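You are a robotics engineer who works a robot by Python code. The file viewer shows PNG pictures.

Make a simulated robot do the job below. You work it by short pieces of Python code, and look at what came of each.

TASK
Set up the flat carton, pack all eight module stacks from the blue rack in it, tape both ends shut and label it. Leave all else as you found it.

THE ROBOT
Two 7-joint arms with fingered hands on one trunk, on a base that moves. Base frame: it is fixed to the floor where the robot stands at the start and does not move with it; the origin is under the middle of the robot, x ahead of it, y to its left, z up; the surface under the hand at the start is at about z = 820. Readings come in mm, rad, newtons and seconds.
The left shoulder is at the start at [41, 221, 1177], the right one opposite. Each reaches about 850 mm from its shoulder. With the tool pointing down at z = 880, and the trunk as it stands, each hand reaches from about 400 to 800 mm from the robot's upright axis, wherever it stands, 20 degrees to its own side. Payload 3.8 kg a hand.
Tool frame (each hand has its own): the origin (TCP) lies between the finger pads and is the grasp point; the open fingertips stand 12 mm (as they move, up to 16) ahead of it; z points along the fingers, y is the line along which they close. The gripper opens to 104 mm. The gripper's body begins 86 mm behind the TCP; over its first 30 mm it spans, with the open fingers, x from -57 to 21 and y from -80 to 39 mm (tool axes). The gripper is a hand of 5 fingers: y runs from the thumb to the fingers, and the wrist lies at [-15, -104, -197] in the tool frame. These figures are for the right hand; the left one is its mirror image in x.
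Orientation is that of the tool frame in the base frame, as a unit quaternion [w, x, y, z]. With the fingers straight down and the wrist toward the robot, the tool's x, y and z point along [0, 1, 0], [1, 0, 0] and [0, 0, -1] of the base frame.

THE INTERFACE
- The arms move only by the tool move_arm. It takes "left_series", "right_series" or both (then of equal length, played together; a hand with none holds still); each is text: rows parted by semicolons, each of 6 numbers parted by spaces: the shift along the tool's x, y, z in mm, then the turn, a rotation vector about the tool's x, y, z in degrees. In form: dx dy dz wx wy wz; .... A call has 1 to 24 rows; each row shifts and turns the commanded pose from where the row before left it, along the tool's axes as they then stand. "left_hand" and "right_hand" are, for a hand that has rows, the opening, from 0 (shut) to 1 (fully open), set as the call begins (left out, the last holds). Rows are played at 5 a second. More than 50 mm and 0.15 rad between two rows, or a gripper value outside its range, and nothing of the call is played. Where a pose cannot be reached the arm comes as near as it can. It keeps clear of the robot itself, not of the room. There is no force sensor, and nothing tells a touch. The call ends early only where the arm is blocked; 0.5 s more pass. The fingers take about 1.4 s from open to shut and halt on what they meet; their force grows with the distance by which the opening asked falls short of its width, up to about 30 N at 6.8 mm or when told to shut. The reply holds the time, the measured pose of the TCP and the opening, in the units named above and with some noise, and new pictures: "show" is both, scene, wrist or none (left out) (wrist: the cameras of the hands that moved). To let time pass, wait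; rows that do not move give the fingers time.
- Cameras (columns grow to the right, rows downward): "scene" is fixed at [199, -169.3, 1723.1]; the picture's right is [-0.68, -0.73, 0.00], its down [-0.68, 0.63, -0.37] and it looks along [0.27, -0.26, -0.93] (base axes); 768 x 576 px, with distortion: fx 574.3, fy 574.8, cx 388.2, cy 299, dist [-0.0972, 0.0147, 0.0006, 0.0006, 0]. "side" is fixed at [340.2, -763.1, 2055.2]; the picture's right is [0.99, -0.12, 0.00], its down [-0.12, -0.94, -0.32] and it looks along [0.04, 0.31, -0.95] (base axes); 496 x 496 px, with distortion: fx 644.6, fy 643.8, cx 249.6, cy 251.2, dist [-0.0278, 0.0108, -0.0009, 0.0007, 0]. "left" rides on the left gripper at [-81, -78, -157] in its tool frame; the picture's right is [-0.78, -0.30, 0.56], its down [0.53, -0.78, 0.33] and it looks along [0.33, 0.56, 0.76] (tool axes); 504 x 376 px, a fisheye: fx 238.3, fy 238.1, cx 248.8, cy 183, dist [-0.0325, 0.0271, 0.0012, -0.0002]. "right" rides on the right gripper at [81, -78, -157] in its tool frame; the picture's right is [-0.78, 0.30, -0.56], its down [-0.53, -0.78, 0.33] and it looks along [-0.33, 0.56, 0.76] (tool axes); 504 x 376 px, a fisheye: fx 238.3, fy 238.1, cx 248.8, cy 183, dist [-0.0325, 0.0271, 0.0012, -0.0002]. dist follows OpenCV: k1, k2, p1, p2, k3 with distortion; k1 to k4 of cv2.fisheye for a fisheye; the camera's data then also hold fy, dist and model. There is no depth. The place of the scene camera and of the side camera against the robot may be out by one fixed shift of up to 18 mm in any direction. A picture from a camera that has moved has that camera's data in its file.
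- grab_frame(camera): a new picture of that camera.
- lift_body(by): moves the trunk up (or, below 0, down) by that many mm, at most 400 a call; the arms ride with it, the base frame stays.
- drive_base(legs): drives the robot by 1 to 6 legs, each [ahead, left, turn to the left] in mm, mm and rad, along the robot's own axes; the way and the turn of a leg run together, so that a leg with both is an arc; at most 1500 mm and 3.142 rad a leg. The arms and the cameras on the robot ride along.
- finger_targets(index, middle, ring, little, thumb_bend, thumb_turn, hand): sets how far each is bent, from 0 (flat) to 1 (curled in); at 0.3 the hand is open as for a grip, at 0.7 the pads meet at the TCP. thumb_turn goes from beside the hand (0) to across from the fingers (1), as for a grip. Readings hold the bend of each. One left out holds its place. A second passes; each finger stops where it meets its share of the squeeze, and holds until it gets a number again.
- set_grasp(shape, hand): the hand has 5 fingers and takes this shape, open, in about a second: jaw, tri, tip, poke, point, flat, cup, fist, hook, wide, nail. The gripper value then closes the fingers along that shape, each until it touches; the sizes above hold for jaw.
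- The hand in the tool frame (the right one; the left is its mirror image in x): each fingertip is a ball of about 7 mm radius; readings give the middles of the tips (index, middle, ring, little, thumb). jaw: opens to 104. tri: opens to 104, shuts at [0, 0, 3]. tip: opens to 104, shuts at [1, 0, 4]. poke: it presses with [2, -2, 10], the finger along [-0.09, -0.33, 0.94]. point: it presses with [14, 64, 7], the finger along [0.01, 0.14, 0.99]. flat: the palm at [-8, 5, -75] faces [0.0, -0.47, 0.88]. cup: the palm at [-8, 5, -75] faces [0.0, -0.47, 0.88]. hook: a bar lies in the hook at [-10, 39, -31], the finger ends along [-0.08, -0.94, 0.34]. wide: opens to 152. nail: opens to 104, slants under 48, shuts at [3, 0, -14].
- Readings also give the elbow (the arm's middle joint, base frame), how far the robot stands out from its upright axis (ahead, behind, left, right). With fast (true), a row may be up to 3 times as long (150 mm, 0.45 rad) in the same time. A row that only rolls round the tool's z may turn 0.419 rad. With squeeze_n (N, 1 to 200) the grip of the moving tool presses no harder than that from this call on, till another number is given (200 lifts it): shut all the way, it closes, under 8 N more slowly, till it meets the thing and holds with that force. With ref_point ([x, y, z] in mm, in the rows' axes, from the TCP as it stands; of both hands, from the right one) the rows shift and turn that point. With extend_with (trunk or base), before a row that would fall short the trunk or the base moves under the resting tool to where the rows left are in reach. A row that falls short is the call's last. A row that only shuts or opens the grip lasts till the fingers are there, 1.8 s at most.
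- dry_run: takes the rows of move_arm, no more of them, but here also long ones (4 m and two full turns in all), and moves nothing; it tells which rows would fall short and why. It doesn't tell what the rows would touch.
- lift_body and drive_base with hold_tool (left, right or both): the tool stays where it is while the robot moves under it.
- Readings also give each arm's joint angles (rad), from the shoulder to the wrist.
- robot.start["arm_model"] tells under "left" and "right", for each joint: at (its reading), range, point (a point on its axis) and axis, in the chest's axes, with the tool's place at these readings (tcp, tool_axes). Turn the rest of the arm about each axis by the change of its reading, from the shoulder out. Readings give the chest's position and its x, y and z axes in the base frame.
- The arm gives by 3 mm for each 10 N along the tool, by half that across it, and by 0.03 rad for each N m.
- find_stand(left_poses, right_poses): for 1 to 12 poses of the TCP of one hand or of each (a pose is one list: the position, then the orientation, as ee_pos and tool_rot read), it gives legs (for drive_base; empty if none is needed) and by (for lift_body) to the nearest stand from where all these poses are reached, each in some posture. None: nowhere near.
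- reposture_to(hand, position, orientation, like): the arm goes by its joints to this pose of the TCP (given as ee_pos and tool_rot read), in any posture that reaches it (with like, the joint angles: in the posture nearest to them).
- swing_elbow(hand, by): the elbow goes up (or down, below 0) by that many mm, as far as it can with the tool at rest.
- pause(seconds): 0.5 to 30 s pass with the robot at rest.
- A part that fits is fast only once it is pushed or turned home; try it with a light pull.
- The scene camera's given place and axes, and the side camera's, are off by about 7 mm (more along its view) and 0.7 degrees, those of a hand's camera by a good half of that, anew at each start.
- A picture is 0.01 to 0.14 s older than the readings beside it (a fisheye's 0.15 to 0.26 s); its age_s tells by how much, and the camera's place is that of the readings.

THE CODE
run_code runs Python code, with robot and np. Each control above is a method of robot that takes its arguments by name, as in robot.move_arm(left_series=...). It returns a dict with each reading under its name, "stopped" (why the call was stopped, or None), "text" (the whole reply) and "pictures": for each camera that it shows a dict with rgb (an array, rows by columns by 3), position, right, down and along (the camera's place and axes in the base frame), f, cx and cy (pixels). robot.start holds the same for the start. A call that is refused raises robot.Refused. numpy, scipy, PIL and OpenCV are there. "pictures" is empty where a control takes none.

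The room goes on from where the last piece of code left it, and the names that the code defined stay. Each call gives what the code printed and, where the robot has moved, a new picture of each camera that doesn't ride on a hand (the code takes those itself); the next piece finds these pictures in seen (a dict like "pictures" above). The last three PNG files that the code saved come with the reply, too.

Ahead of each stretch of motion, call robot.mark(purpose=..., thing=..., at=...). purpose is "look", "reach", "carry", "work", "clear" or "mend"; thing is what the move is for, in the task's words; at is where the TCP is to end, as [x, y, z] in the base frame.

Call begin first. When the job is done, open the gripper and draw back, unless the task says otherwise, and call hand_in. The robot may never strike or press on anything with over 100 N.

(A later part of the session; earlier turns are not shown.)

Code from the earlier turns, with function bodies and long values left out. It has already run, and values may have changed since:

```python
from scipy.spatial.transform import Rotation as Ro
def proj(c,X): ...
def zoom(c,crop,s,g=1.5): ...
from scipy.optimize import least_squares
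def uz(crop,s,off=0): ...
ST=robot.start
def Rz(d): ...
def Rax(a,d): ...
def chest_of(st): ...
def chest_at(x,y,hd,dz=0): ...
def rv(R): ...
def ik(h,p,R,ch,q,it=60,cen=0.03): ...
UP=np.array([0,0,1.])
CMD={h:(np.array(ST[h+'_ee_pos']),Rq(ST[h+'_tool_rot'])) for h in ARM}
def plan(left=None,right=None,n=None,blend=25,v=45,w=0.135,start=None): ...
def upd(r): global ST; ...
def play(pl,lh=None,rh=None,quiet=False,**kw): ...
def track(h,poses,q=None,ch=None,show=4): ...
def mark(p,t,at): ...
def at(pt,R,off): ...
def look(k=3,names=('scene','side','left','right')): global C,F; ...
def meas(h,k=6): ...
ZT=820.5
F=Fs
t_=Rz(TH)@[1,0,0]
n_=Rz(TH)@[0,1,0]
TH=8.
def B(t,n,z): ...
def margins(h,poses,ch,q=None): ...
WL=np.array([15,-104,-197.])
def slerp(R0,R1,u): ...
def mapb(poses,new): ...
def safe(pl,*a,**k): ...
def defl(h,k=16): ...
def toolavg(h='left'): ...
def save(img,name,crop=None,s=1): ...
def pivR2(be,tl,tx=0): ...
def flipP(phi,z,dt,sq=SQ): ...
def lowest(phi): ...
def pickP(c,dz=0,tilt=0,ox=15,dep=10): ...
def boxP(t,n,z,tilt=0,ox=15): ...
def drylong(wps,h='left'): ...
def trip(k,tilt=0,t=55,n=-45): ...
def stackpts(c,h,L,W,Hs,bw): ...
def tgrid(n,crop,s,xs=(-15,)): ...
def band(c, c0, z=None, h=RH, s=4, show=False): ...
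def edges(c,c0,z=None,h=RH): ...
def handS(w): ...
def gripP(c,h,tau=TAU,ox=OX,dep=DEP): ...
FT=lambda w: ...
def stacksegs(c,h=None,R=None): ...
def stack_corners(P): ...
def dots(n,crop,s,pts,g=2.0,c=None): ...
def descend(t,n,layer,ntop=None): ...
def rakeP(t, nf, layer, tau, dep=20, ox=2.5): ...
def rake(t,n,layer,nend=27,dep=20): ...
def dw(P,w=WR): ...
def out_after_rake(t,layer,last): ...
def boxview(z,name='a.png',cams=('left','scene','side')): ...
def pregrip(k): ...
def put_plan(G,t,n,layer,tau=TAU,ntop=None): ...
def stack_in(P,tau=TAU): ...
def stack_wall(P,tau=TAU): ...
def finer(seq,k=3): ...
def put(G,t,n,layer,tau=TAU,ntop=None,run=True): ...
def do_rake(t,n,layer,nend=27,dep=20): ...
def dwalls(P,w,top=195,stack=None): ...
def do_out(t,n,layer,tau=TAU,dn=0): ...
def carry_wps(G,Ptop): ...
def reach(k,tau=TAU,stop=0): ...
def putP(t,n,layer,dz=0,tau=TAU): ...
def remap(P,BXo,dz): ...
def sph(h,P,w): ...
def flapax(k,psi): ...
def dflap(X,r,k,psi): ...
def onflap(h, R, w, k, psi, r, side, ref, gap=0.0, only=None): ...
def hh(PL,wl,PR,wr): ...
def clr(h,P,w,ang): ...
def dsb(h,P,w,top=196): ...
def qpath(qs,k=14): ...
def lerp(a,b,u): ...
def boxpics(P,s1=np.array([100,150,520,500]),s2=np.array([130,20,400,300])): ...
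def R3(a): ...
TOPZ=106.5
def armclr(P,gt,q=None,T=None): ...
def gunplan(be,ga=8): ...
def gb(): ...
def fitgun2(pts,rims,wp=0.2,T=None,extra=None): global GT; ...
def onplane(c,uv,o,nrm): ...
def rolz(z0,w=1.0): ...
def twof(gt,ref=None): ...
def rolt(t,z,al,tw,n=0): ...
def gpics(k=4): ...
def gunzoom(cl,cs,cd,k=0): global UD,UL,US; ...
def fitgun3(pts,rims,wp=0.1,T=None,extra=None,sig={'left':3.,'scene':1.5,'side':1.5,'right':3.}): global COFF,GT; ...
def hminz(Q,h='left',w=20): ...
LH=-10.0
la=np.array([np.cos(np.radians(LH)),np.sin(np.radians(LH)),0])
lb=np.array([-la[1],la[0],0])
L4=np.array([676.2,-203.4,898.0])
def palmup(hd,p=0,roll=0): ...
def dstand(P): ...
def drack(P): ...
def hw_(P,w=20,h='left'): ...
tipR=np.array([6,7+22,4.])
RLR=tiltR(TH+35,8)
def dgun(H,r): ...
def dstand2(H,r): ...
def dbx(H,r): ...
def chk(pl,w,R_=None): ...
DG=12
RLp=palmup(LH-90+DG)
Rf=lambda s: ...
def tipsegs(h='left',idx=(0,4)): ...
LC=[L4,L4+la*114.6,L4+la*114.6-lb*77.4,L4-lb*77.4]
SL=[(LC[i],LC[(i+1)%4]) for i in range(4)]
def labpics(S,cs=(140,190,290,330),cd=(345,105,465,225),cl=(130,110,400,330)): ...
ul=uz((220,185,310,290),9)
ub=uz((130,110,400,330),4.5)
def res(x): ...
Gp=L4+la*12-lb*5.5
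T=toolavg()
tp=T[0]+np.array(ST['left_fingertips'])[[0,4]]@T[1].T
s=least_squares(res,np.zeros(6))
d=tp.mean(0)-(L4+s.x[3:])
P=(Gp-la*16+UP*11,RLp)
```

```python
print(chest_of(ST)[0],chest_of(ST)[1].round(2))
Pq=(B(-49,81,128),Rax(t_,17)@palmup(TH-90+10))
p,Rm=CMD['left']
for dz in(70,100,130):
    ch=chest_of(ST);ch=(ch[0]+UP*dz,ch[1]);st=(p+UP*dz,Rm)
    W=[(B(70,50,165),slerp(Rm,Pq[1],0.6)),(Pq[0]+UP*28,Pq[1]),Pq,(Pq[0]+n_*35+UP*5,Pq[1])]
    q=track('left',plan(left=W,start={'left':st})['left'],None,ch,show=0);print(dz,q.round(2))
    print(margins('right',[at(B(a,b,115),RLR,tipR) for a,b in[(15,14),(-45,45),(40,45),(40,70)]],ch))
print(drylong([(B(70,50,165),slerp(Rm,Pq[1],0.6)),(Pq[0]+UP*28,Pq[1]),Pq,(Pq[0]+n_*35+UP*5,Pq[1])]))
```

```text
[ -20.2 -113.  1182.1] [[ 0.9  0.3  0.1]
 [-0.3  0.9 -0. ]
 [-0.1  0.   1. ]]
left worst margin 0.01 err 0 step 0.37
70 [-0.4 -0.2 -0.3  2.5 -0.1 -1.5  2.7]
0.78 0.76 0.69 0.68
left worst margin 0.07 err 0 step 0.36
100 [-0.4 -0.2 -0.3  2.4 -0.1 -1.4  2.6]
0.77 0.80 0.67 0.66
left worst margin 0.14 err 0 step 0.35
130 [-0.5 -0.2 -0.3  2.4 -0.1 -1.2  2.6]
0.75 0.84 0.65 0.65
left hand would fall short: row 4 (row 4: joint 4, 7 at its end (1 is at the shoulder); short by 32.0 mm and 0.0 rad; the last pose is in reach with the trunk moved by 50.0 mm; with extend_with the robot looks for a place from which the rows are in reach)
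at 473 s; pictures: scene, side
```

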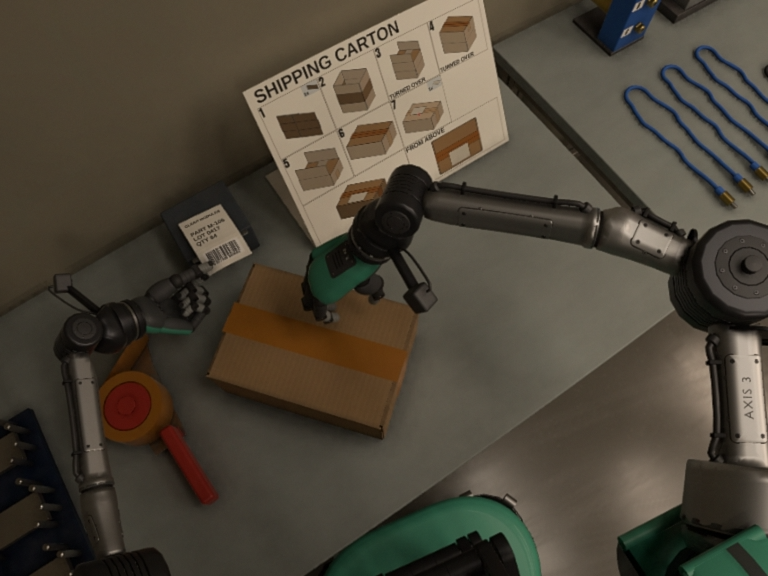

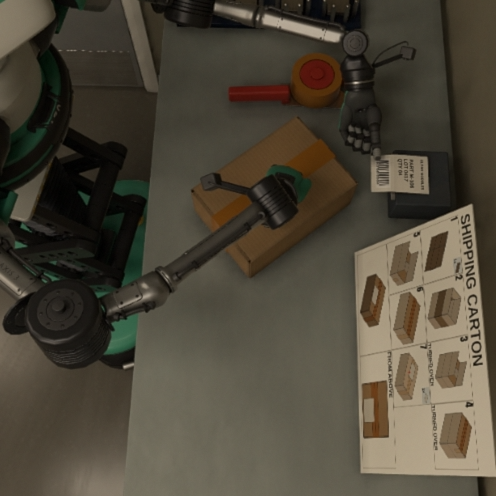

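```python
def labmodel(x,T,A1=39.):
    # x: pinch a,b on tab; tab rotation vector in tool frame; hinge droop
    R0=palmup(LH-90+DG).T@np.c_[la,lb,UP];Rt=T[1]@Ro.from_rotvec(x[2:5]).as_matrix()@R0
    c=T[0]+T[1]@PIN;a,b,u=Rt.T;n4=c-a*x[0]+b*x[1];h4=n4+a*A1;am=a*np.cos(x[5])-u*np.sin(x[5]);f4=h4+am*(114.6-A1)
    return {'nl':n4,'nr':n4-b*77.4,'hl':h4,'hr':h4-b*77.4,'fl':f4,'fr':f4-b*77.4},Rt
def labsegs(D): return [(D[a],D[b]) for a,b in[('nl','nr'),('hl','hr'),('fl','fr'),('nl','hl'),('hl','fl'),('nr','hr'),('hr','fr')]]
PIN=np.array([-1.3,-2,3.1])
def fitlab(specs,x0,T=None):
    T=T or toolavg();names=sorted({s[0] for s in specs});O=[(n,k,np.array(f(*v))) for n,f,d in specs for k,v in d.items()]
    def res(x):
        D,_=labmodel(x,T,x[6]);off={n:x[7+3*i:10+3*i] for i,n in enumerate(names)}
        return np.concatenate([(proj(F[n],D[k]+off[n])[0]-uv)*np.linalg.norm(D[k]-F[n]['position'])/F[n]['f'] for n,k,uv in O]+[[(x[6]-39)*.3],(x[:2]-x0[:2])*0.3]+[(off[n]-(T[1]@[1.4,1.4,-1.6] if n=='left' else 0))*(0.8 if n=='left' else 0.35) for n in names])
    s=least_squares(res,np.r_[x0[:6],39,np.zeros(3*len(names))]);x=s.x
    print('a,b',x[:2].round(1),'rot',np.degrees(x[2:5]).round(1),'droop',np.degrees(x[5]).round(1),'A1',x[6].round(1),'off',x[7:].round(1),'res',s.fun[:2*len(O)].round(1));return x[:7]
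ua=uz((140,190,290,330),6.2);ud=uz((345,105,465,225),7.3,934);ub=uz((130,110,400,330),4.5)
XL=fitlab([('scene',ua,{'fl':(235,211),'fr':(501,86),'nr':(697,392),'nl':(432,535)}),('side',ud,{'fl':(1535,375),'fr':(1548,651),'nr':(1125,634),'nl':(1122,374),'hl':(1270,359),'hr':(1275,631)}),
 ('left',ub,{'fl':(1062,255),'fr':(1037,390),'hl':(720,497),'hr':(765,578)})],np.array([11.3,7.9,0,0,0,0.3]))
D,Rt=labmodel(XL,toolavg(),XL[6]);print({k:v.round(1).tolist() for k,v in D.items()});print(Rt.round(3).tolist())
labpics(tipsegs()+labsegs(D))
```

```text
a,b [11.8  7.9] rot [-2.9 -0.2 15.2] droop 21.1 A1 39.7 off [-2.1  1.3 -2.3  2.2 -0.5  1.3  1.5  1.3  0.8] res [ 0.9  0.2  0.1 -0.5  0.3  0.7 -1.1 -0.1  0.3  1.1 -0.7 -0.3  0.1  1.2 -0.1 -1.8  0.1 -0.1  0.3  0.1  0.6 -0.5  0.3  0.4 -3.1  1.4  2.7 -1.2]
{'nl': [660.0, -200.2, 903.3], 'nr': [647.6, -276.2, 895.3], 'hl': [697.7, -207.4, 913.0], 'hr': [685.4, -283.3, 905.0], 'fl': [771.3, -218.4, 904.2], 'fr': [759.0, -294.4, 896.2]}
[[0.953, 0.159, -0.259], [-0.18, 0.982, -0.06], [0.245, 0.104, 0.964]]
at 473 s; pictures: a.png, b.png
```

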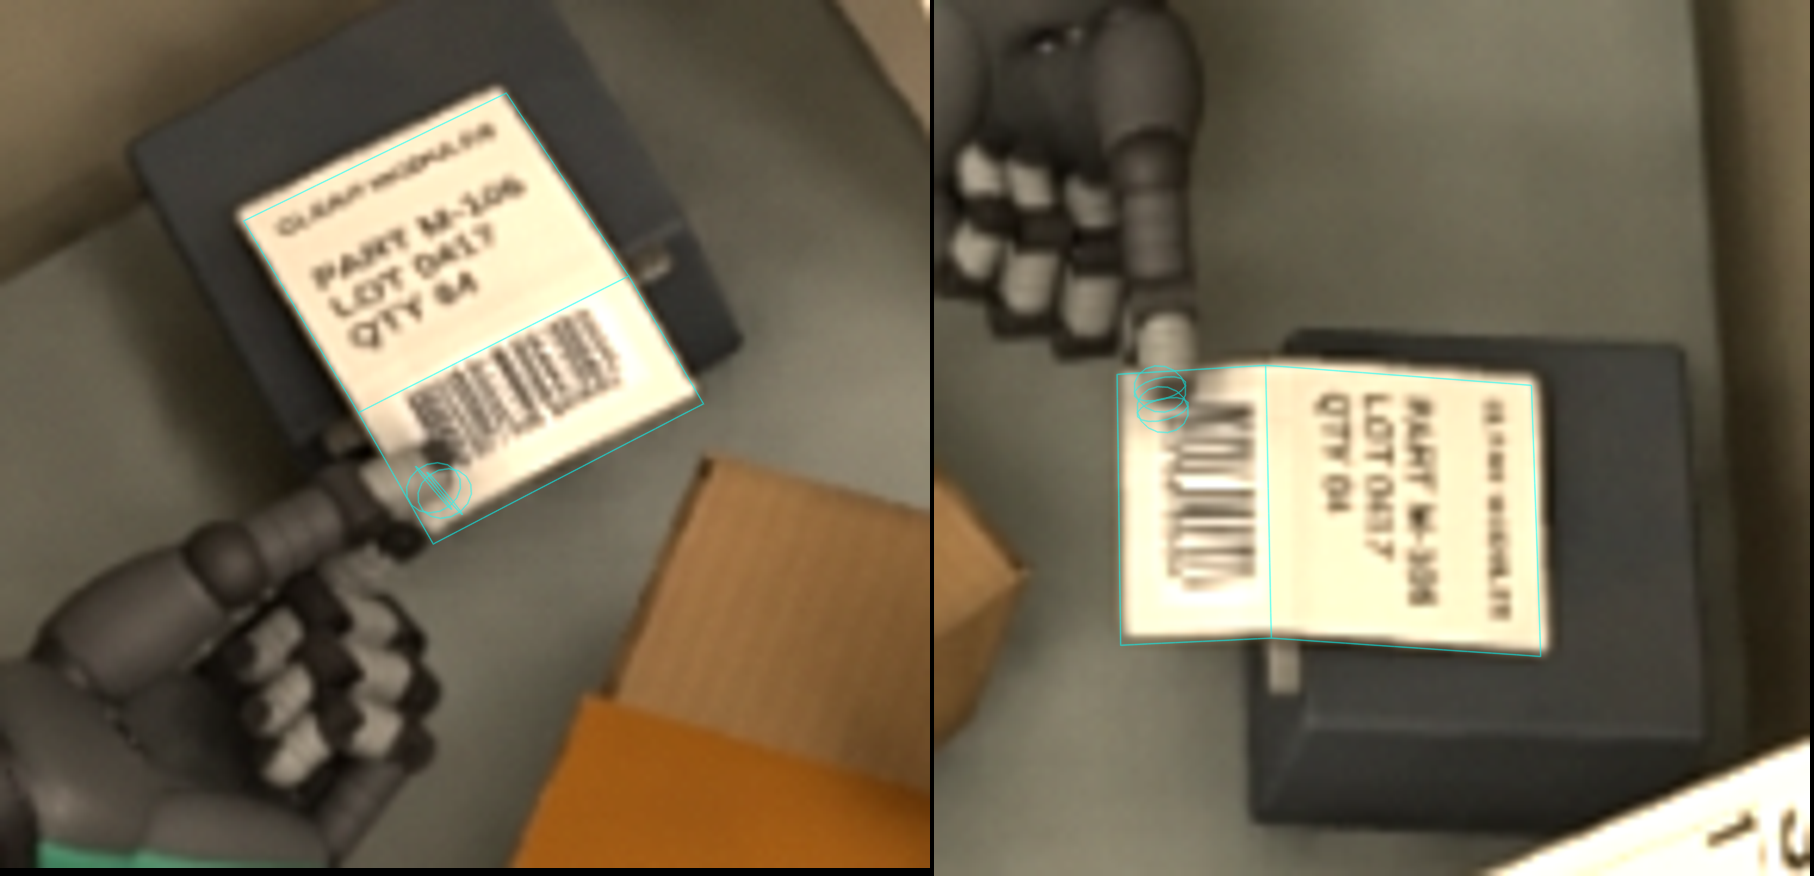

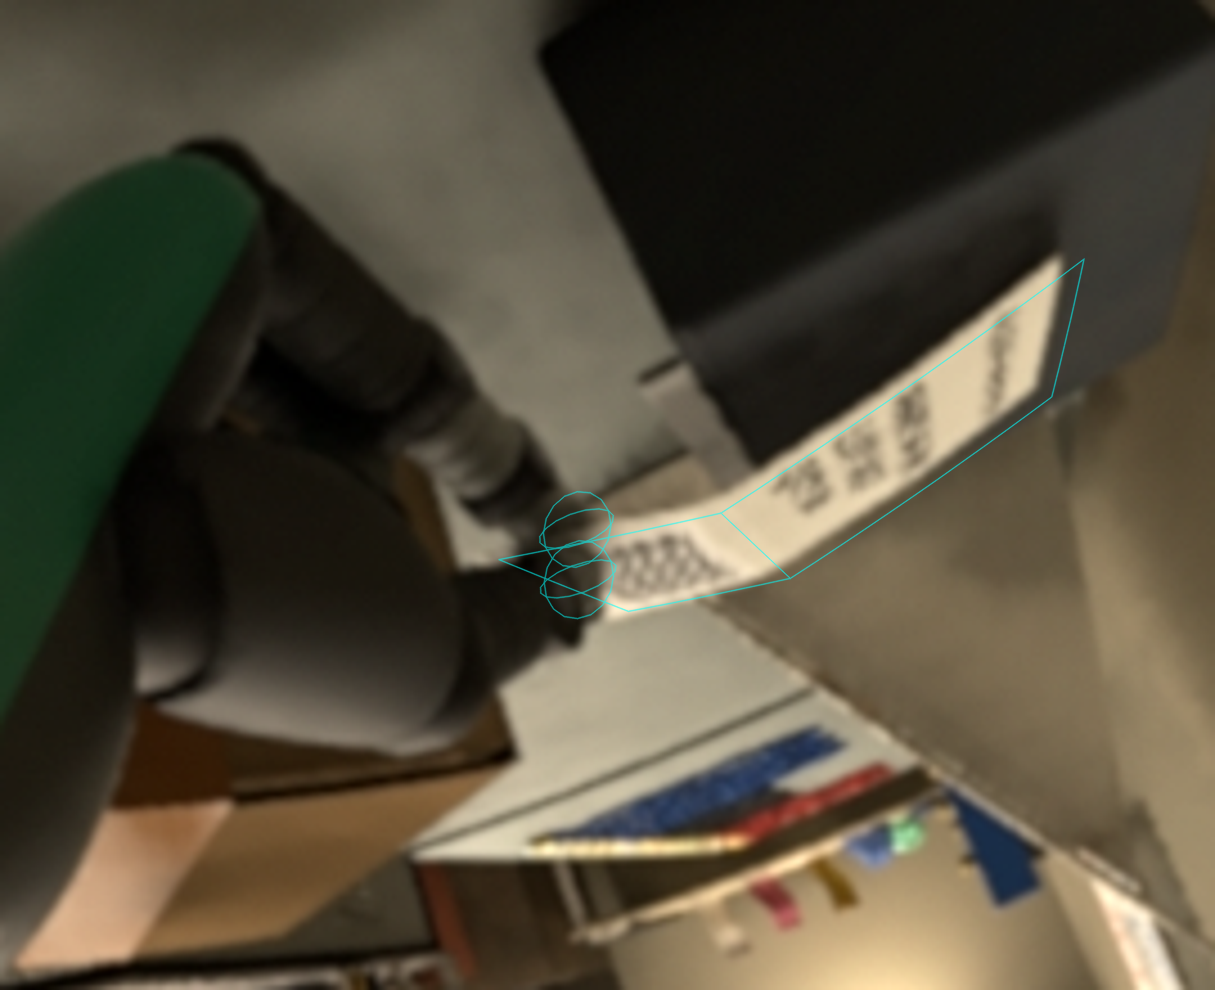

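```python
def handtip(w):
    S=handS(w);keep=S[20:];idx=S[:5].copy();idx[:,0]=[-1,-2,-4,-5,-6]
    cur=[]
    for x,dz in((10,0),(26,-6),(39,-14)): cur+=[(x,-5,-47+dz,7),(x,2,-30+dz,8),(x,22,-33+dz,9.5),(x*1.05,28,-52+dz*.5,10),(x*1.08,32,-72,11)]
    return np.vstack([idx,cur,keep])
def hwt(P,w=0): S=handtip(w);return P[0]+S[:,:3]@P[1].T,S[:,3]
def hhr(PL,w,PR,wr=44):
    a,ra=hwt(PL,w);b,rb=hw_(PR,wr,'right');return (np.linalg.norm(a[:,None]-b[None],axis=2)-ra[:,None]-rb[None]).min()
THb=TH+0.55;tb=Rz(THb)@[1,0,0];nb=Rz(THb)@[0,1,0];CB=B(-2.3,0.8,0)
def Bb(t,n,z): return CB+tb*t+nb*n+UP*z
def inBb(p): d=p-CB;return np.array([d@tb,d@nb,d[2]])
def setlab(x,Tc=None):
    global LT
    T=toolavg();D,Rt=labmodel(x,T,x[6]);Tc=Tc or T
    LT=(Tc[1].T@((D['hl']+D['hr'])/2-Tc[0]),Tc[1].T@Rt,x[6])
def tool_lab(th_t,z,th,n=46.,yaw=0,tilt=0):
    a=tb*np.cos(np.radians(th))-UP*np.sin(np.radians(th));Rt=Rz(yaw)@Rax(tb,tilt)@np.c_[a,nb,np.cross(a,nb)];R=Rt@LT[1].T
    return (Bb(th_t,n,z)-R@LT[0],R)
setlab(XL)
A1=XL[6];AM=114.6-A1;TF=57.3
def lay(g,th,dz=0,**k): return tool_lab(TF-AM*np.cos(np.radians(g)),TOPZ+0.7+dz+AM*np.sin(np.radians(g)),th,**k)
p,Rm=CMD['left']
for th0 in(20,30):
    Ph=lay(45,th0,28)
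    W=[(p+UP*72-la*6,Rm),(np.array([590,-195,1020.]),slerp(Rm,Ph[1],0.25)),Ph]
    W2=[lay(45,th0),lay(30,36),lay(15,45),lay(0,52)];Pout=(W2[-1][0]-W2[-1][1][:,2]*30,W2[-1][1])
    pl=plan(left=W+W2+[Pout])['left'];q=track('left',pl,show=3)
for P in [Ph]+W2+[Pout]:
    H,r=hwt(P);print(inBb(P[0]).round(),'wrist',inBb(P[0]+P[1]@WL).round(),'box %.0f gun %.0f tab %.0f right %.0f'%(dbx(H,r),dgun(H,r),(H[:,2]-r).min()-ZT,hhr(P,0,CMD['right'])))
print(drylong(W+W2+[Pout]))
```

```text
2 [0.91, 0.65, -0.55, 1.36, 1.58, -1.21, 2.34] e 0 m 0.66 [ 328.  171. 1028.]
   5 [0.5, 0.76, -0.32, 2.02, 1.36, -1.11, 3.0] e 22 m 0.00 [261. 228. 987.]
   8 [0.06, -0.39, 0.03, 2.48, 0.49, -1.8, 3.0] e 1 m 0.00 [ 70. -28. 907.]
   11 [-0.07, -0.4, 0.09, 2.46, 0.6, -1.81, 3.0] e 81 m 0.00 [ 37. -17. 907.]
   14 [-0.11, -0.4, 0.25, 2.44, 0.81, -1.91, 3.0] e 123 m 0.00 [ 27.  -9. 907.]
left worst margin 0.00 err 126 step 0.63
   2 [0.91, 0.66, -0.55, 1.38, 1.6, -1.22, 2.37] e 0 m 0.63 [ 328.  173. 1028.]
   5 [0.59, 0.87, -0.44, 1.97, 1.53, -1.01, 3.0] e 25 m 0.00 [ 275.  245. 1016.]
   8 [0.19, -0.4, 0.15, 2.39, 0.57, -1.92, 3.0] e 28 m 0.00 [102. -39. 911.]
   11 [-0.06, -0.4, 0.14, 2.42, 0.67, -1.84, 3.0] e 106 m 0.00 [ 39. -17. 906.]
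   13 [-0.11, -0.4, 0.25, 2.44, 0.81, -1.91, 3.0] e 123 m 0.00 [ 27.  -9. 907.]
left worst margin 0.00 err 126 step 0.67
[-23.  79. 202.] wrist [ -2. 279. 299.] box 65 gun 168 tab 168 right 79
[-23.  79. 174.] wrist [ -2. 279. 271.] box 38 gun 140 tab 140 right 79
[-33.  79. 161.] wrist [ -2. 279. 255.] box 28 gun 120 tab 131 right 82
[-38.  79. 147.] wrist [  8. 279. 235.] box 20 gun 95 tab 117 right 87
[-38.  79. 130.] wrist [ 18. 279. 212.] box 7 gun 70 tab 90 right 92
[-43. 109. 134.] wrist [ 13. 309. 216.] box 18 gun 85 tab 94 right 119
left hand would fall short: row 3, 4, 5, 6, 7, 8 (row 3: the arm would meet the robot's body; short by 61.0 mm and 0.262 rad; another posture of the arm reaches the last pose; with extend_with the robot looks for a place from which the rows are in reach)
at 473 s; pictures: scene, side
```

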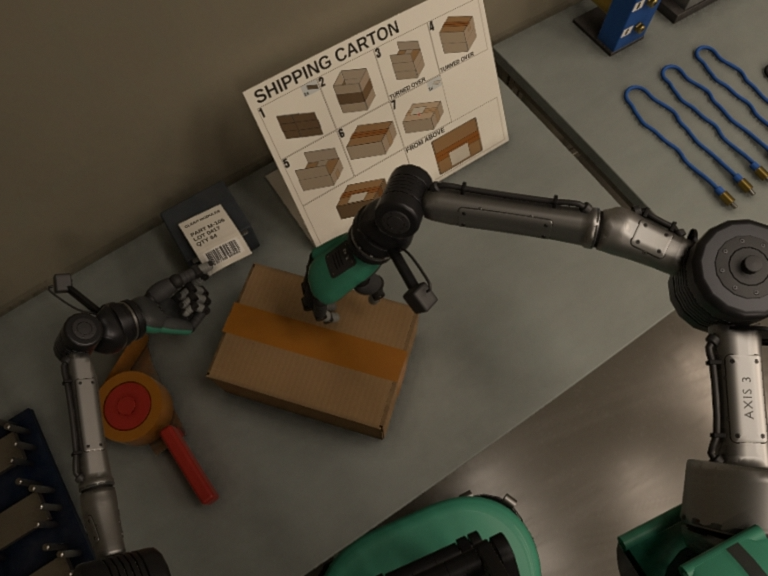

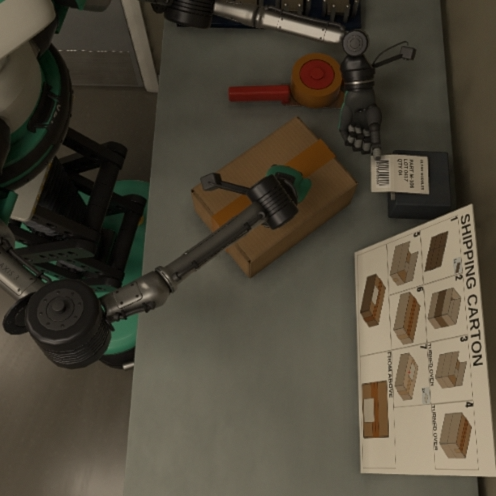

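```python
rng=np.random.default_rng(1)
def sols(P,ch,n=14):
    o=[]
    for i in range(n):
        q0=np.array([rng.uniform(-.5,1.6),rng.uniform(.3,1.9),rng.uniform(-1.3,.3),2.,rng.uniform(0,2.2),rng.uniform(-1.4,-.3),rng.uniform(1.5,2.9)])
        q,e,m,el=ik('left',*P,ch,q0,40,0.02)
        if e<3 and q[5]<0 and q[6]>0: o.append((m,q,el))
    return max(o,key=lambda r:r[0]) if o else None
for n0 in(46,-46):
  for st in[(-22.6,-111.2,-20,0),(-90,-130,-10,0),(-100,-40,-35,0),(-22.6,-111.2,-20,110),(-130,-111,-20,0),(-60,0,-45,0)]:
    ch=chest_at(*st);s=''
    for P in(lay(45,25,15,n=n0),lay(0,50,n=n0)):
        r=sols(P,ch);s+=' | '+('%.2f %s %s'%(r[0],r[1].round(1).tolist(),r[2].round().astype(int).tolist()) if r else '--')
    print(n0,st,s)
```

```text
46 (-22.6, -111.2, -20, 0)  | -- | --
46 (-90, -130, -10, 0)  | -- | 0.16 [2.0, 0.8, -2.4, 2.0, -2.3, -0.3, 1.9] [225, 243, 1226]
46 (-100, -40, -35, 0)  | -- | --
46 (-22.6, -111.2, -20, 110)  | 0.05 [-0.2, -0.2, 0.0, 2.3, 0.7, -1.4, 3.0] [-1, 43, 1011] | 0.28 [0.8, 1.1, -1.4, 2.1, 2.6, -0.1, 2.7] [265, 289, 1173]
46 (-130, -111, -20, 0)  | -- | 0.11 [2.1, 1.0, -2.5, 2.0, -2.4, -0.3, 1.9] [222, 247, 1219]
46 (-60, 0, -45, 0)  | -- | --
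-46 (-22.6, -111.2, -20, 0)  | -- | --
-46 (-90, -130, -10, 0)  | -- | 0.26 [1.9, 0.5, -2.3, 1.7, -2.2, -0.3, 1.9] [263, 163, 1223]
-46 (-100, -40, -35, 0)  | -- | --
-46 (-22.6, -111.2, -20, 110)  | 0.00 [-0.0, -0.3, -0.1, 2.1, 0.5, -1.3, 3.0] [52, -7, 1011] | 0.65 [1.2, 0.9, -1.7, 1.9, -1.9, -0.0, 1.1] [329, 211, 1177]
-46 (-130, -111, -20, 0)  | -- | 0.23 [1.9, 0.7, -2.3, 1.7, -2.2, -0.3, 2.0] [260, 164, 1219]
-46 (-60, 0, -45, 0)  | -- | --
at 473 s; pictures: none, as the robot has not moved
```

```python
import inspect
look(1,['scene','side','left','right'])
from PIL import Image
save(F['scene']['rgb'],'a.png'); save(F['left']['rgb'],'b.png'); save(F['right']['rgb'],'c.png')
print(TF,AM,A1,PIN,tipR,tb,nb,CB,LH,DG)
```

```text
57.3 74.94134058977338 39.65865941022661 [-1.3 -2.   3.1] [ 6. 29.  4.] [0.9 0.5 0. ] [-0.5  0.9  0. ] [ 459.6 -251.   820.5] -10.0 12
at 473 s; pictures: a.png, b.png, c.png
```

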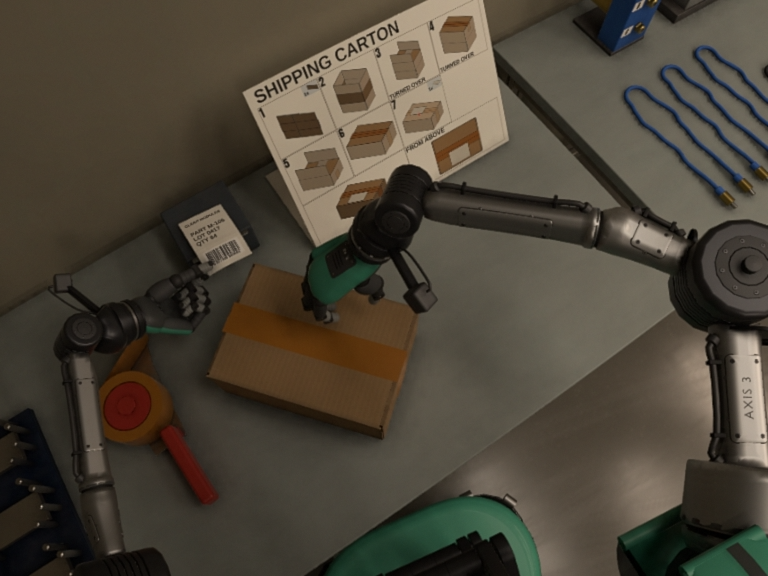

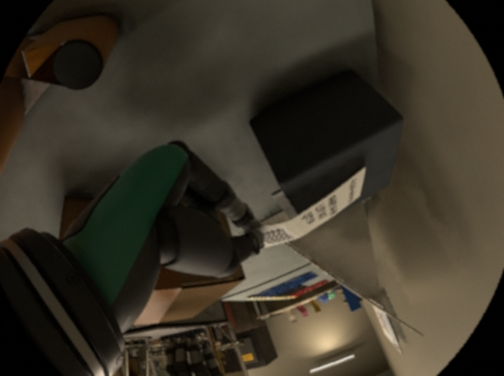

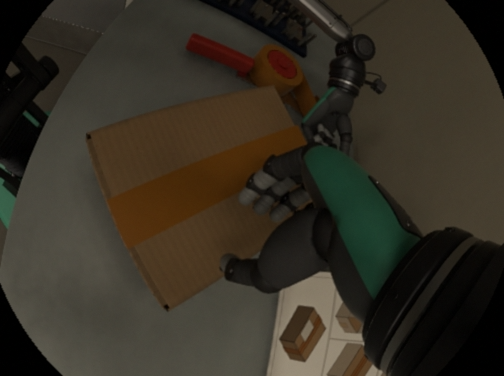

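```python
look(6,['scene','side'])
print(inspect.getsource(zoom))
im=F['scene']['rgb']
save(im,'a.png',(240,0,520,250),6)
save(F['side']['rgb'],'b.png',None,3)
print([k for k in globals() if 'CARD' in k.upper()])
```

```text
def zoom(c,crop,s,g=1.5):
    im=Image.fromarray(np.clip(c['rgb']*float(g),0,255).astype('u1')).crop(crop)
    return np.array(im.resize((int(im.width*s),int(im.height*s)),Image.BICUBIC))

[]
at 473 s; pictures: a.png, b.png
```

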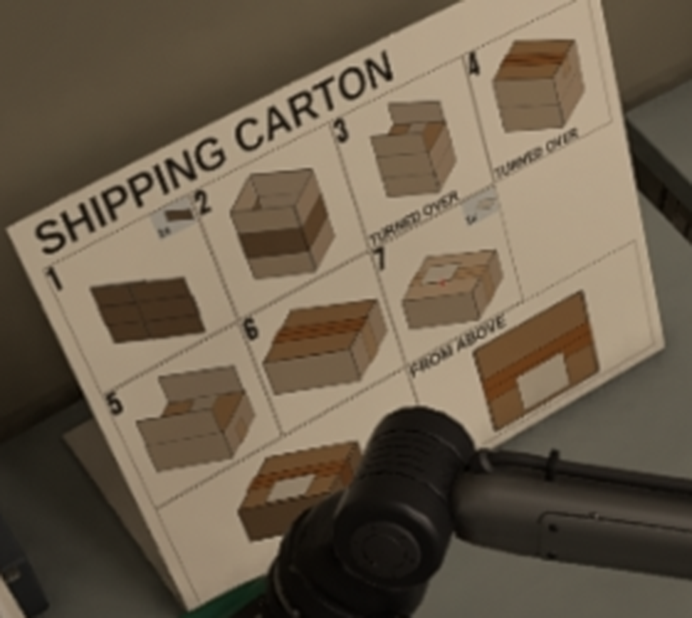

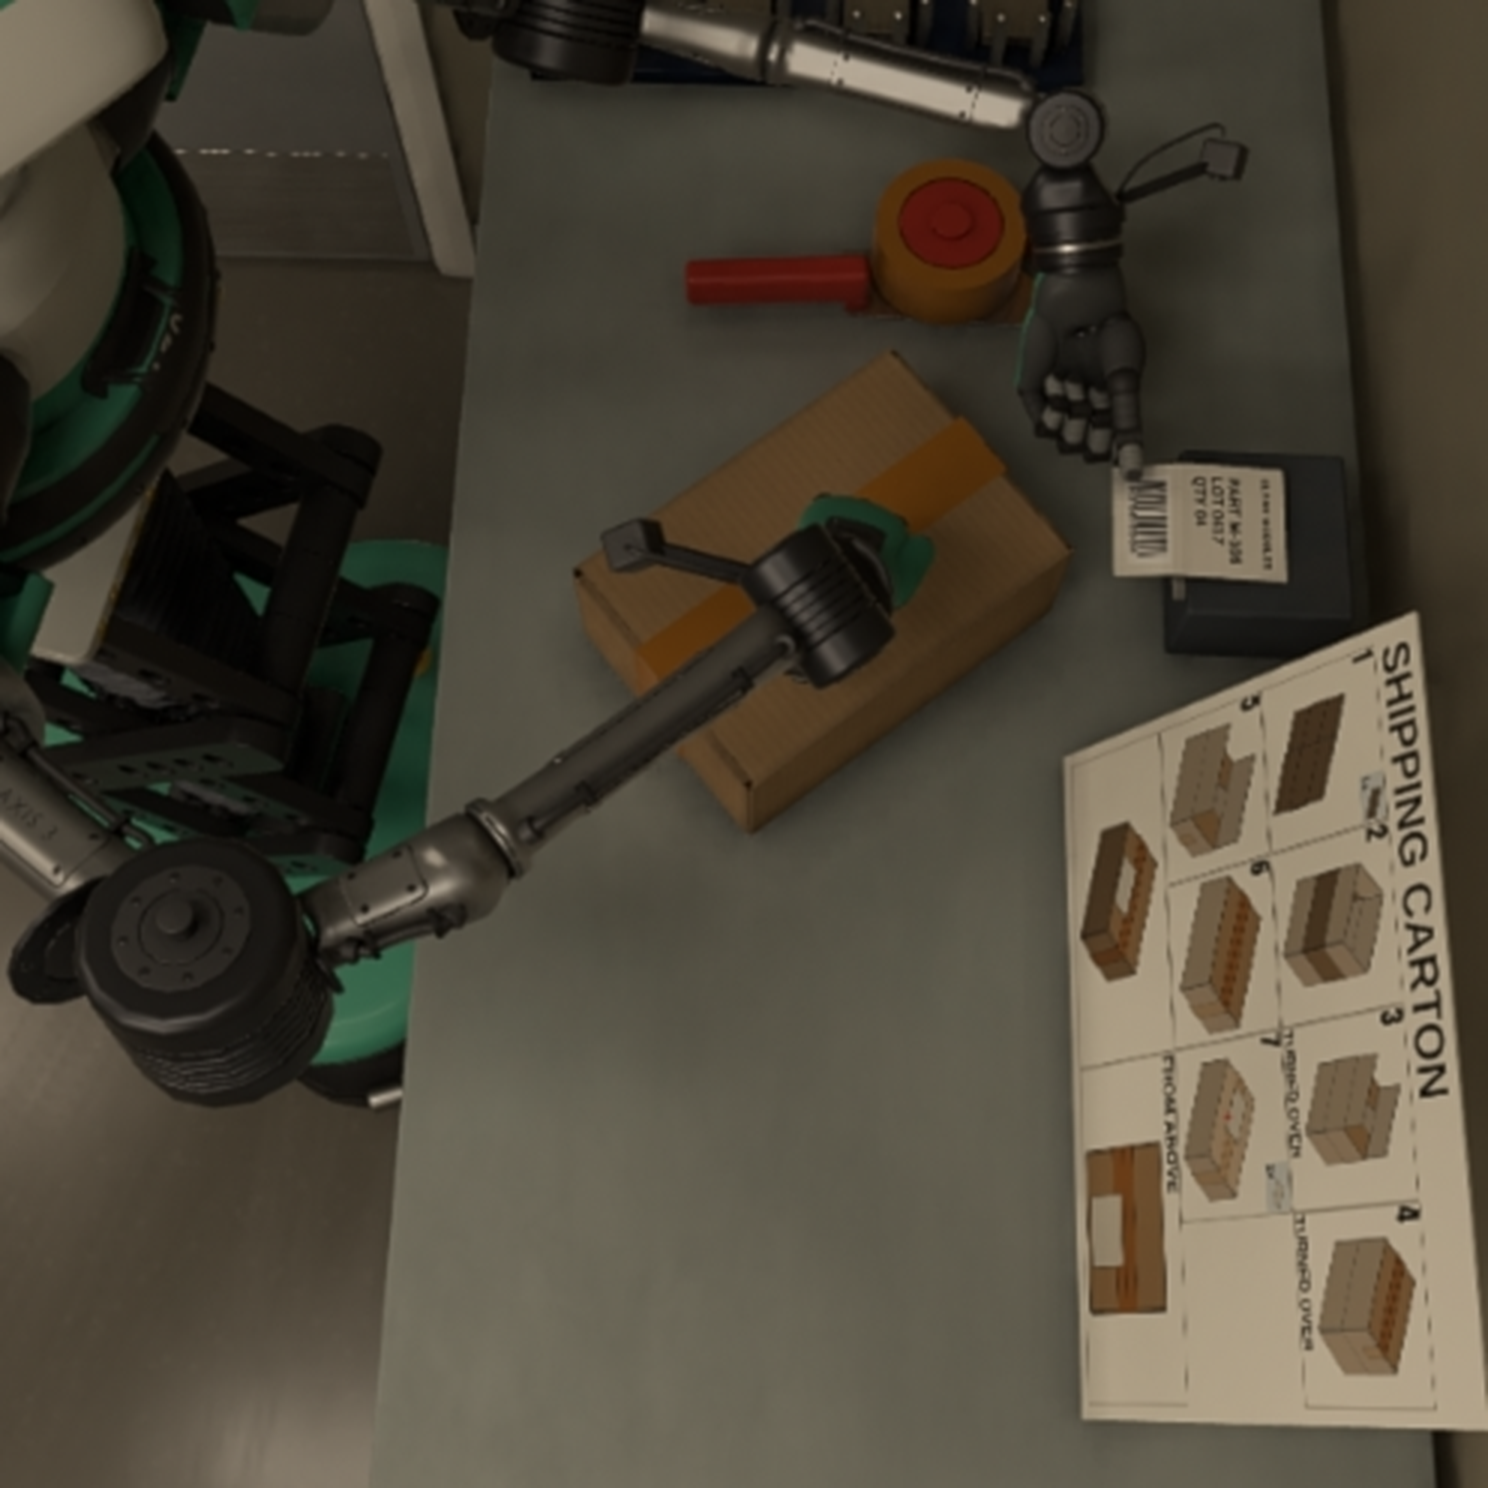

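```python
for th in (0,10,20,30,40):
    o=[]
    for g in (0,4,8,12,16,20):
        P=lay(g,th,n=45.5);H,r=hwt(P);o.append('%d:%.0f'%(g,dbx(H,r)))
    print('th',th,' '.join(o))
import time
t0=time.time()
for st in [(-22.6,-111.2,-20),(-90,-87,-20),(-130,-72,-20),(-90,-130,-10),(-52,-146,-5),(-100,-146,0),(-80,-60,-35)]:
    for dz in (60,130,190):
        ch=chest_at(*st,dz);o=[]
        for (g,th) in ((20,0),(14,15),(8,30),(0,50)):
            s=sols(lay(g,th,n=45.5),ch,6);o.append('%.2f'%s[0]+str(np.round(s[1][3:],1).tolist()) if s else '--')
        print(st,dz,' '.join(o))
print(time.time()-t0)
```

```text
th 0 0:-15 4:-12 8:-12 12:-12 16:-8 20:-3
th 10 0:-12 4:-12 8:-11 12:-6 16:-1 20:4
th 20 0:-12 4:-10 8:-5 12:1 16:6 20:8
th 30 0:-8 4:-3 8:3 12:7 16:10 20:13
th 40 0:-1 4:5 8:9 12:13 16:17 20:21
(-22.6, -111.2, -20) 60 0.13[2.4, 0.4, -1.1, 2.7] 0.14[2.4, 0.5, -1.3, 2.8] 0.00[2.3, 0.7, -1.4, 3.0] --
(-22.6, -111.2, -20) 130 0.22[2.2, 0.5, -0.9, 2.6] 0.23[2.2, 0.6, -1.1, 2.7] 0.14[2.1, 0.8, -1.2, 2.9] 0.31[2.0, 2.5, -0.1, 2.7]
(-22.6, -111.2, -20) 190 0.26[2.0, 0.6, -0.7, 2.5] 0.26[2.0, 0.7, -0.9, 2.6] 0.27[2.0, 0.9, -1.1, 2.7] 0.37[1.8, 2.4, -0.2, 2.6]
(-90, -87, -20) 60 0.17[2.2, 0.4, -1.2, 2.7] 0.13[2.2, 0.5, -1.3, 2.9] 0.00[2.1, 0.7, -1.4, 3.0] 0.13[2.0, 2.7, -0.1, 2.9]
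(-90, -87, -20) 130 0.21[2.0, 0.5, -1.0, 2.6] 0.19[2.0, 0.6, -1.1, 2.8] 0.11[1.9, 0.8, -1.3, 2.9] 0.52[1.8, -2.2, -0.3, 1.5]
(-90, -87, -20) 190 0.25[1.8, 0.6, -0.8, 2.5] 0.26[1.8, 0.7, -1.0, 2.6] 0.24[1.8, 0.9, -1.1, 2.8] 0.29[1.6, 2.4, -0.3, 2.7]
(-130, -72, -20) 60 0.16[2.0, 0.4, -1.2, 2.7] 0.13[2.0, 0.5, -1.3, 2.9] 0.00[2.0, 0.7, -1.4, 3.0] 0.09[1.8, 2.6, -0.2, 2.9]
(-130, -72, -20) 130 0.20[1.9, 0.5, -1.0, 2.6] 0.19[1.8, 0.6, -1.1, 2.8] 0.12[1.8, 0.8, -1.3, 2.9] 0.17[1.7, 2.5, -0.3, 2.8]
(-130, -72, -20) 190 0.24[1.7, 0.6, -0.8, 2.5] 0.25[1.7, 0.7, -1.0, 2.6] 0.40[1.6, 2.5, -0.0, 2.6] 0.24[1.5, 2.4, -0.4, 2.8]
(-90, -130, -10) 60 0.22[2.1, 0.5, -1.2, 2.7] 0.17[2.1, 0.6, -1.4, 2.8] 0.01[2.0, 0.7, -1.5, 3.0] 0.10[1.9, 2.6, -0.3, 2.9]
(-90, -130, -10) 130 0.27[2.0, 0.6, -1.0, 2.6] 0.27[1.9, 0.7, -1.2, 2.7] 0.15[1.9, 0.8, -1.3, 2.9] 0.09[1.7, 2.3, -0.4, 2.9]
(-90, -130, -10) 190 0.31[1.8, 0.7, -0.9, 2.5] 0.33[1.7, 0.8, -1.0, 2.6] 0.26[1.7, 0.9, -1.2, 2.7] 0.34[1.5, -2.3, -0.5, 1.6]
(-52, -146, -5) 60 0.24[2.2, 0.5, -1.2, 2.6] 0.19[2.2, 0.6, -1.4, 2.8] 0.02[2.1, 0.8, -1.5, 3.0] 0.00[2.0, 2.4, -0.3, 3.0]
(-52, -146, -5) 130 0.29[2.0, 0.6, -1.0, 2.5] 0.28[2.0, 0.7, -1.2, 2.7] 0.16[1.9, 0.8, -1.3, 2.8] 0.29[1.8, -2.3, -0.4, 1.6]
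(-52, -146, -5) 190 0.34[1.8, 0.7, -0.9, 2.4] 0.38[1.8, 0.8, -1.0, 2.6] 0.43[1.7, 2.4, -0.1, 2.6] 0.26[1.6, 2.3, -0.5, 2.7]
(-100, -146, 0) 60 0.24[2.0, 0.5, -1.2, 2.7] 0.18[1.9, 0.6, -1.4, 2.8] 0.02[1.9, 0.8, -1.5, 3.0] --
(-100, -146, 0) 130 0.29[1.8, 0.6, -1.1, 2.5] 0.29[1.8, 0.7, -1.2, 2.7] 0.34[1.7, -2.1, -0.2, 1.2] 0.10[1.5, 2.3, -0.5, 2.9]
(-100, -146, 0) 190 0.36[1.6, 0.7, -0.9, 2.5] 0.38[1.6, 0.9, -1.0, 2.6] 0.30[1.5, 2.2, -0.3, 2.7] 0.13[1.3, 1.1, -1.3, 2.9]
(-80, -60, -35) 60 0.12[2.3, 0.3, -1.1, 2.8] 0.09[2.3, 0.5, -1.2, 2.9] 0.00[2.3, 0.7, -1.4, 3.0] --
(-80, -60, -35) 130 0.16[2.2, 0.4, -0.9, 2.7] 0.15[2.1, 0.6, -1.0, 2.8] 0.09[2.1, 0.8, -1.2, 2.9] 0.29[2.0, 2.5, -0.1, 2.7]
(-80, -60, -35) 190 0.19[2.0, 0.6, -0.7, 2.6] 0.23[2.0, 0.7, -0.8, 2.8] 0.21[1.9, 0.9, -1.0, 2.8] 0.36[1.8, 2.4, -0.2, 2.6]
15.479957103729248
at 473 s; pictures: none, as the robot has not moved
```

```python
st=(-22.6,-111.2,-20)
c0=chest_of(ST);print(c0[0],chest_at(*st,0)[0])
for dz in (150,180):
    ch=(c0[0]+UP*dz,c0[1])
    qr=np.array(ST['right_joint angles'])
    for d in np.linspace(0,dz,8): qr,e,m,el=ik('right',*CMD['right'],(c0[0]+UP*d,c0[1]),qr,22,0.01)
    print(dz,'right',qr.round(2),e.round(1),m.round(2),el.round())
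    wp=[at(Bb(45,40,135),RLR,tipR),at(Bb(45,45,112),RLR,tipR),at(Bb(-45,45,112),RLR,tipR),at(Bb(-45,70,112),RLR,tipR),at(Bb(45,70,112),RLR,tipR)]
    track('right',plan(right=wp)['right'],qr,ch,0)
    S0={'left':(CMD['left'][0]+UP*dz,CMD['left'][1])}
    wl=[lay(30,22,60,n=45.5),lay(30,22,8,n=45.5),lay(30,22,0,n=45.5),lay(10,28,0,n=45.5)]
    pl=plan(left=wl,start=S0)
    track('left',pl['left'],None,ch,3)
    print([round(hhr(P,0,CMD['right'])) for P in pl['left']])
```

```text
[ -20.2 -113.  1182.1] [ -24.8 -109.7 1181.4]
150 right [ 1.3  0.5 -1.4  1.4  1.5 -1.1 -0.7] 0.0 0.92 [ 129. -536. 1226.]
right worst margin 0.63 err 0 step 0.19
   2 [0.56, 0.68, -0.51, 1.6, 1.49, -0.96, 2.54] e 0 m 0.46 [ 269.  201. 1126.]
   5 [-0.04, 0.16, -0.06, 2.13, 0.9, -1.22, 2.92] e 0 m 0.08 [  95.  129. 1038.]
   8 [-0.36, -0.19, -0.02, 2.15, 0.76, -1.17, 2.78] e 0 m 0.21 [ -22.   65. 1058.]
   9 [-0.35, -0.18, -0.01, 2.11, 0.81, -1.16, 2.79] e 0 m 0.21 [ -21.   67. 1057.]
left worst margin 0.05 err 0 step 0.40
[143, 116, 92, 73, 60, 52, 64, 80, 87, 91]
180 right [ 1.2  0.5 -1.4  1.4  1.5 -1.1 -0.7] 0.0 0.92 [ 129. -529. 1243.]
right worst margin 0.60 err 0 step 0.19
   2 [0.54, 0.67, -0.51, 1.58, 1.49, -0.95, 2.52] e 0 m 0.49 [ 266.  199. 1153.]
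   5 [-0.06, 0.22, -0.1, 2.08, 0.93, -1.13, 2.9] e 0 m 0.10 [  95.  145. 1071.]
   8 [-0.35, -0.16, -0.01, 2.06, 0.81, -1.09, 2.72] e 0 m 0.24 [ -19.   72. 1087.]
   9 [-0.35, -0.15, -0.01, 2.01, 0.86, -1.09, 2.73] e 0 m 0.25 [ -17.   75. 1085.]
left worst margin 0.10 err 0 step 0.35
[148, 121, 96, 77, 61, 53, 65, 80, 87, 91]
at 473 s; pictures: none, as the robot has not moved
```

```python
def dryh(wl,dz,st=None,h='left'):
    w=mapb(wl,st) if st else wl
    w=[(p-UP*dz,R) for p,R in w]
    return drylong(w,h)
wl=[lay(30,15,70,n=45.5),lay(30,18,8,n=45.5),lay(30,18,0,n=45.5),lay(20,22,0,n=45.5),lay(10,26,0,n=45.5)]
wl.append((wl[-1][0]+nb*45+UP*3,wl[-1][1]))
for st in (None,(-90,-130,-10)):
    print(st); print(dryh(wl,180,st))
```

```text
None
every row is in reach
(-90, -130, -10)
every row is in reach
at 473 s; pictures: scene, side
```

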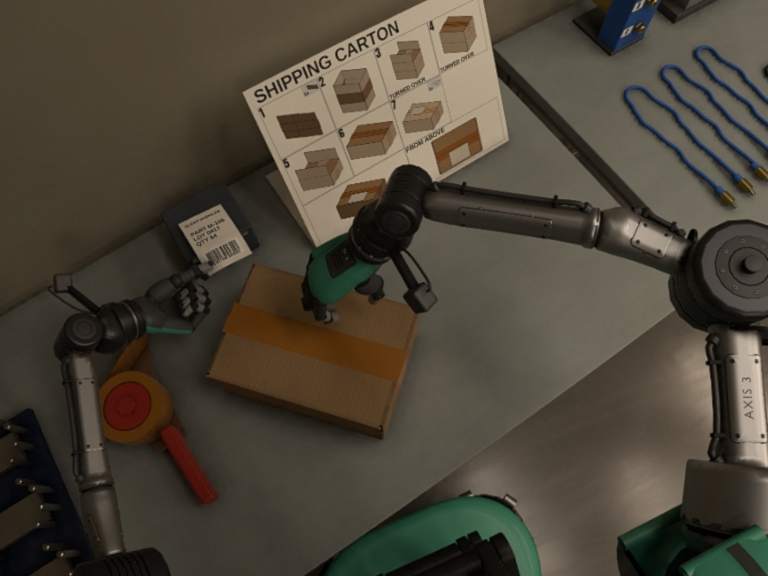

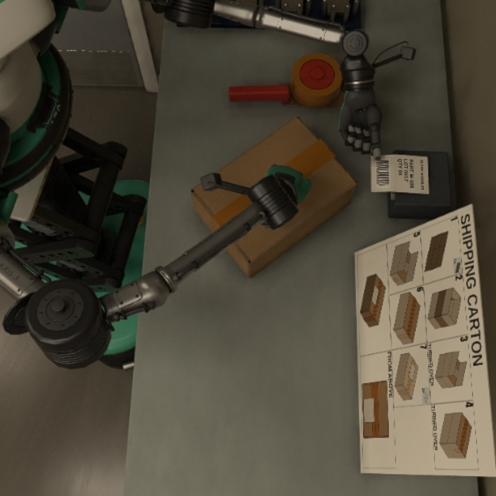

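```python
mark('carry','label',CMD['left'][0]+UP*180)
c0=chest_of(ST)[0].copy()
r=upd(robot.lift_body(by=180,hold_tool='right'));print(r['text'][:1500])
Lm=meas('left',16);Rm=meas('right',16)
print(Lm[0].round(1),Rm[0].round(1),CMD['left'][0].round(1),CMD['right'][0].round(1))
print(np.degrees(rv(Lm[1]@CMD['left'][1].T)).round(2),np.degrees(rv(Rm[1]@CMD['right'][1].T)).round(2))
look(3);save(F['left']['rgb'],'a.png',None,2)
```

```text
time_s: 476.0
left_ee_pos: [669.4, -208.4, 1083.6]
left_tool_rot: [0.012, -0.012, 0.707, -0.707]
left_width: 0.0
left_shape: tip
left_bend: [0.71, 1.0, 1.0, 1.0, 0.69, 1.0]
left_fingertips: [[-1.8, 3.0, 3.3], [8.9, -3.3, -58.1], [24.2, -3.6, -66.6], [37.4, -6.0, -70.6], [-0.2, -6.6, 2.2]]
left_joint angles: [1.054, 0.208, -0.162, 0.433, 1.169, -1.311, 1.656]
left_elbow: [331.6, 52.9, 1246.8]
right_ee_pos: [444.0, -317.0, 977.9]
right_tool_rot: [-0.018, 0.216, 0.974, -0.068]
right_width: 44.6
right_shape: jaw
right_bend: [0.53, 0.54, 0.53, 0.53, 0.52, 1.0]
right_fingertips: [[6.2, 28.8, 4.1], [-10.4, 29.4, 4.1], [-26.3, 28.7, 0.4], [-42.0, 32.0, -11.9], [0.5, -30.7, 2.5]]
right_joint angles: [1.461, 0.398, -1.943, 1.197, 2.07, -0.791, -0.93]
right_elbow: [145.8, -502.3, 1322.4]
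trunk travel left (down, up): [-434.0, 23.0]
robot x, y, heading: [-22.6, -111.3, -0.349]
stands out: [694.0, 347.0, 383.0, 387.0]
chest position: [-48.3, -102.5, 1363.1]
chest axes: [[0.9402, -0.3406, -0.0024], [0.3406, 0.9402, 0.0], [0.0023, -0.0008, 1.0]]
[ 670.5 -208.7 1082.5] [ 442.7 -317.8  977.7] [ 671.3 -208.1  905.3] [ 443.4 -318.7  980.5]
[ 0.  -0.  -0.1] [0.2 0.3 0.2]
at 476 s; pictures: scene, side, a.png
```

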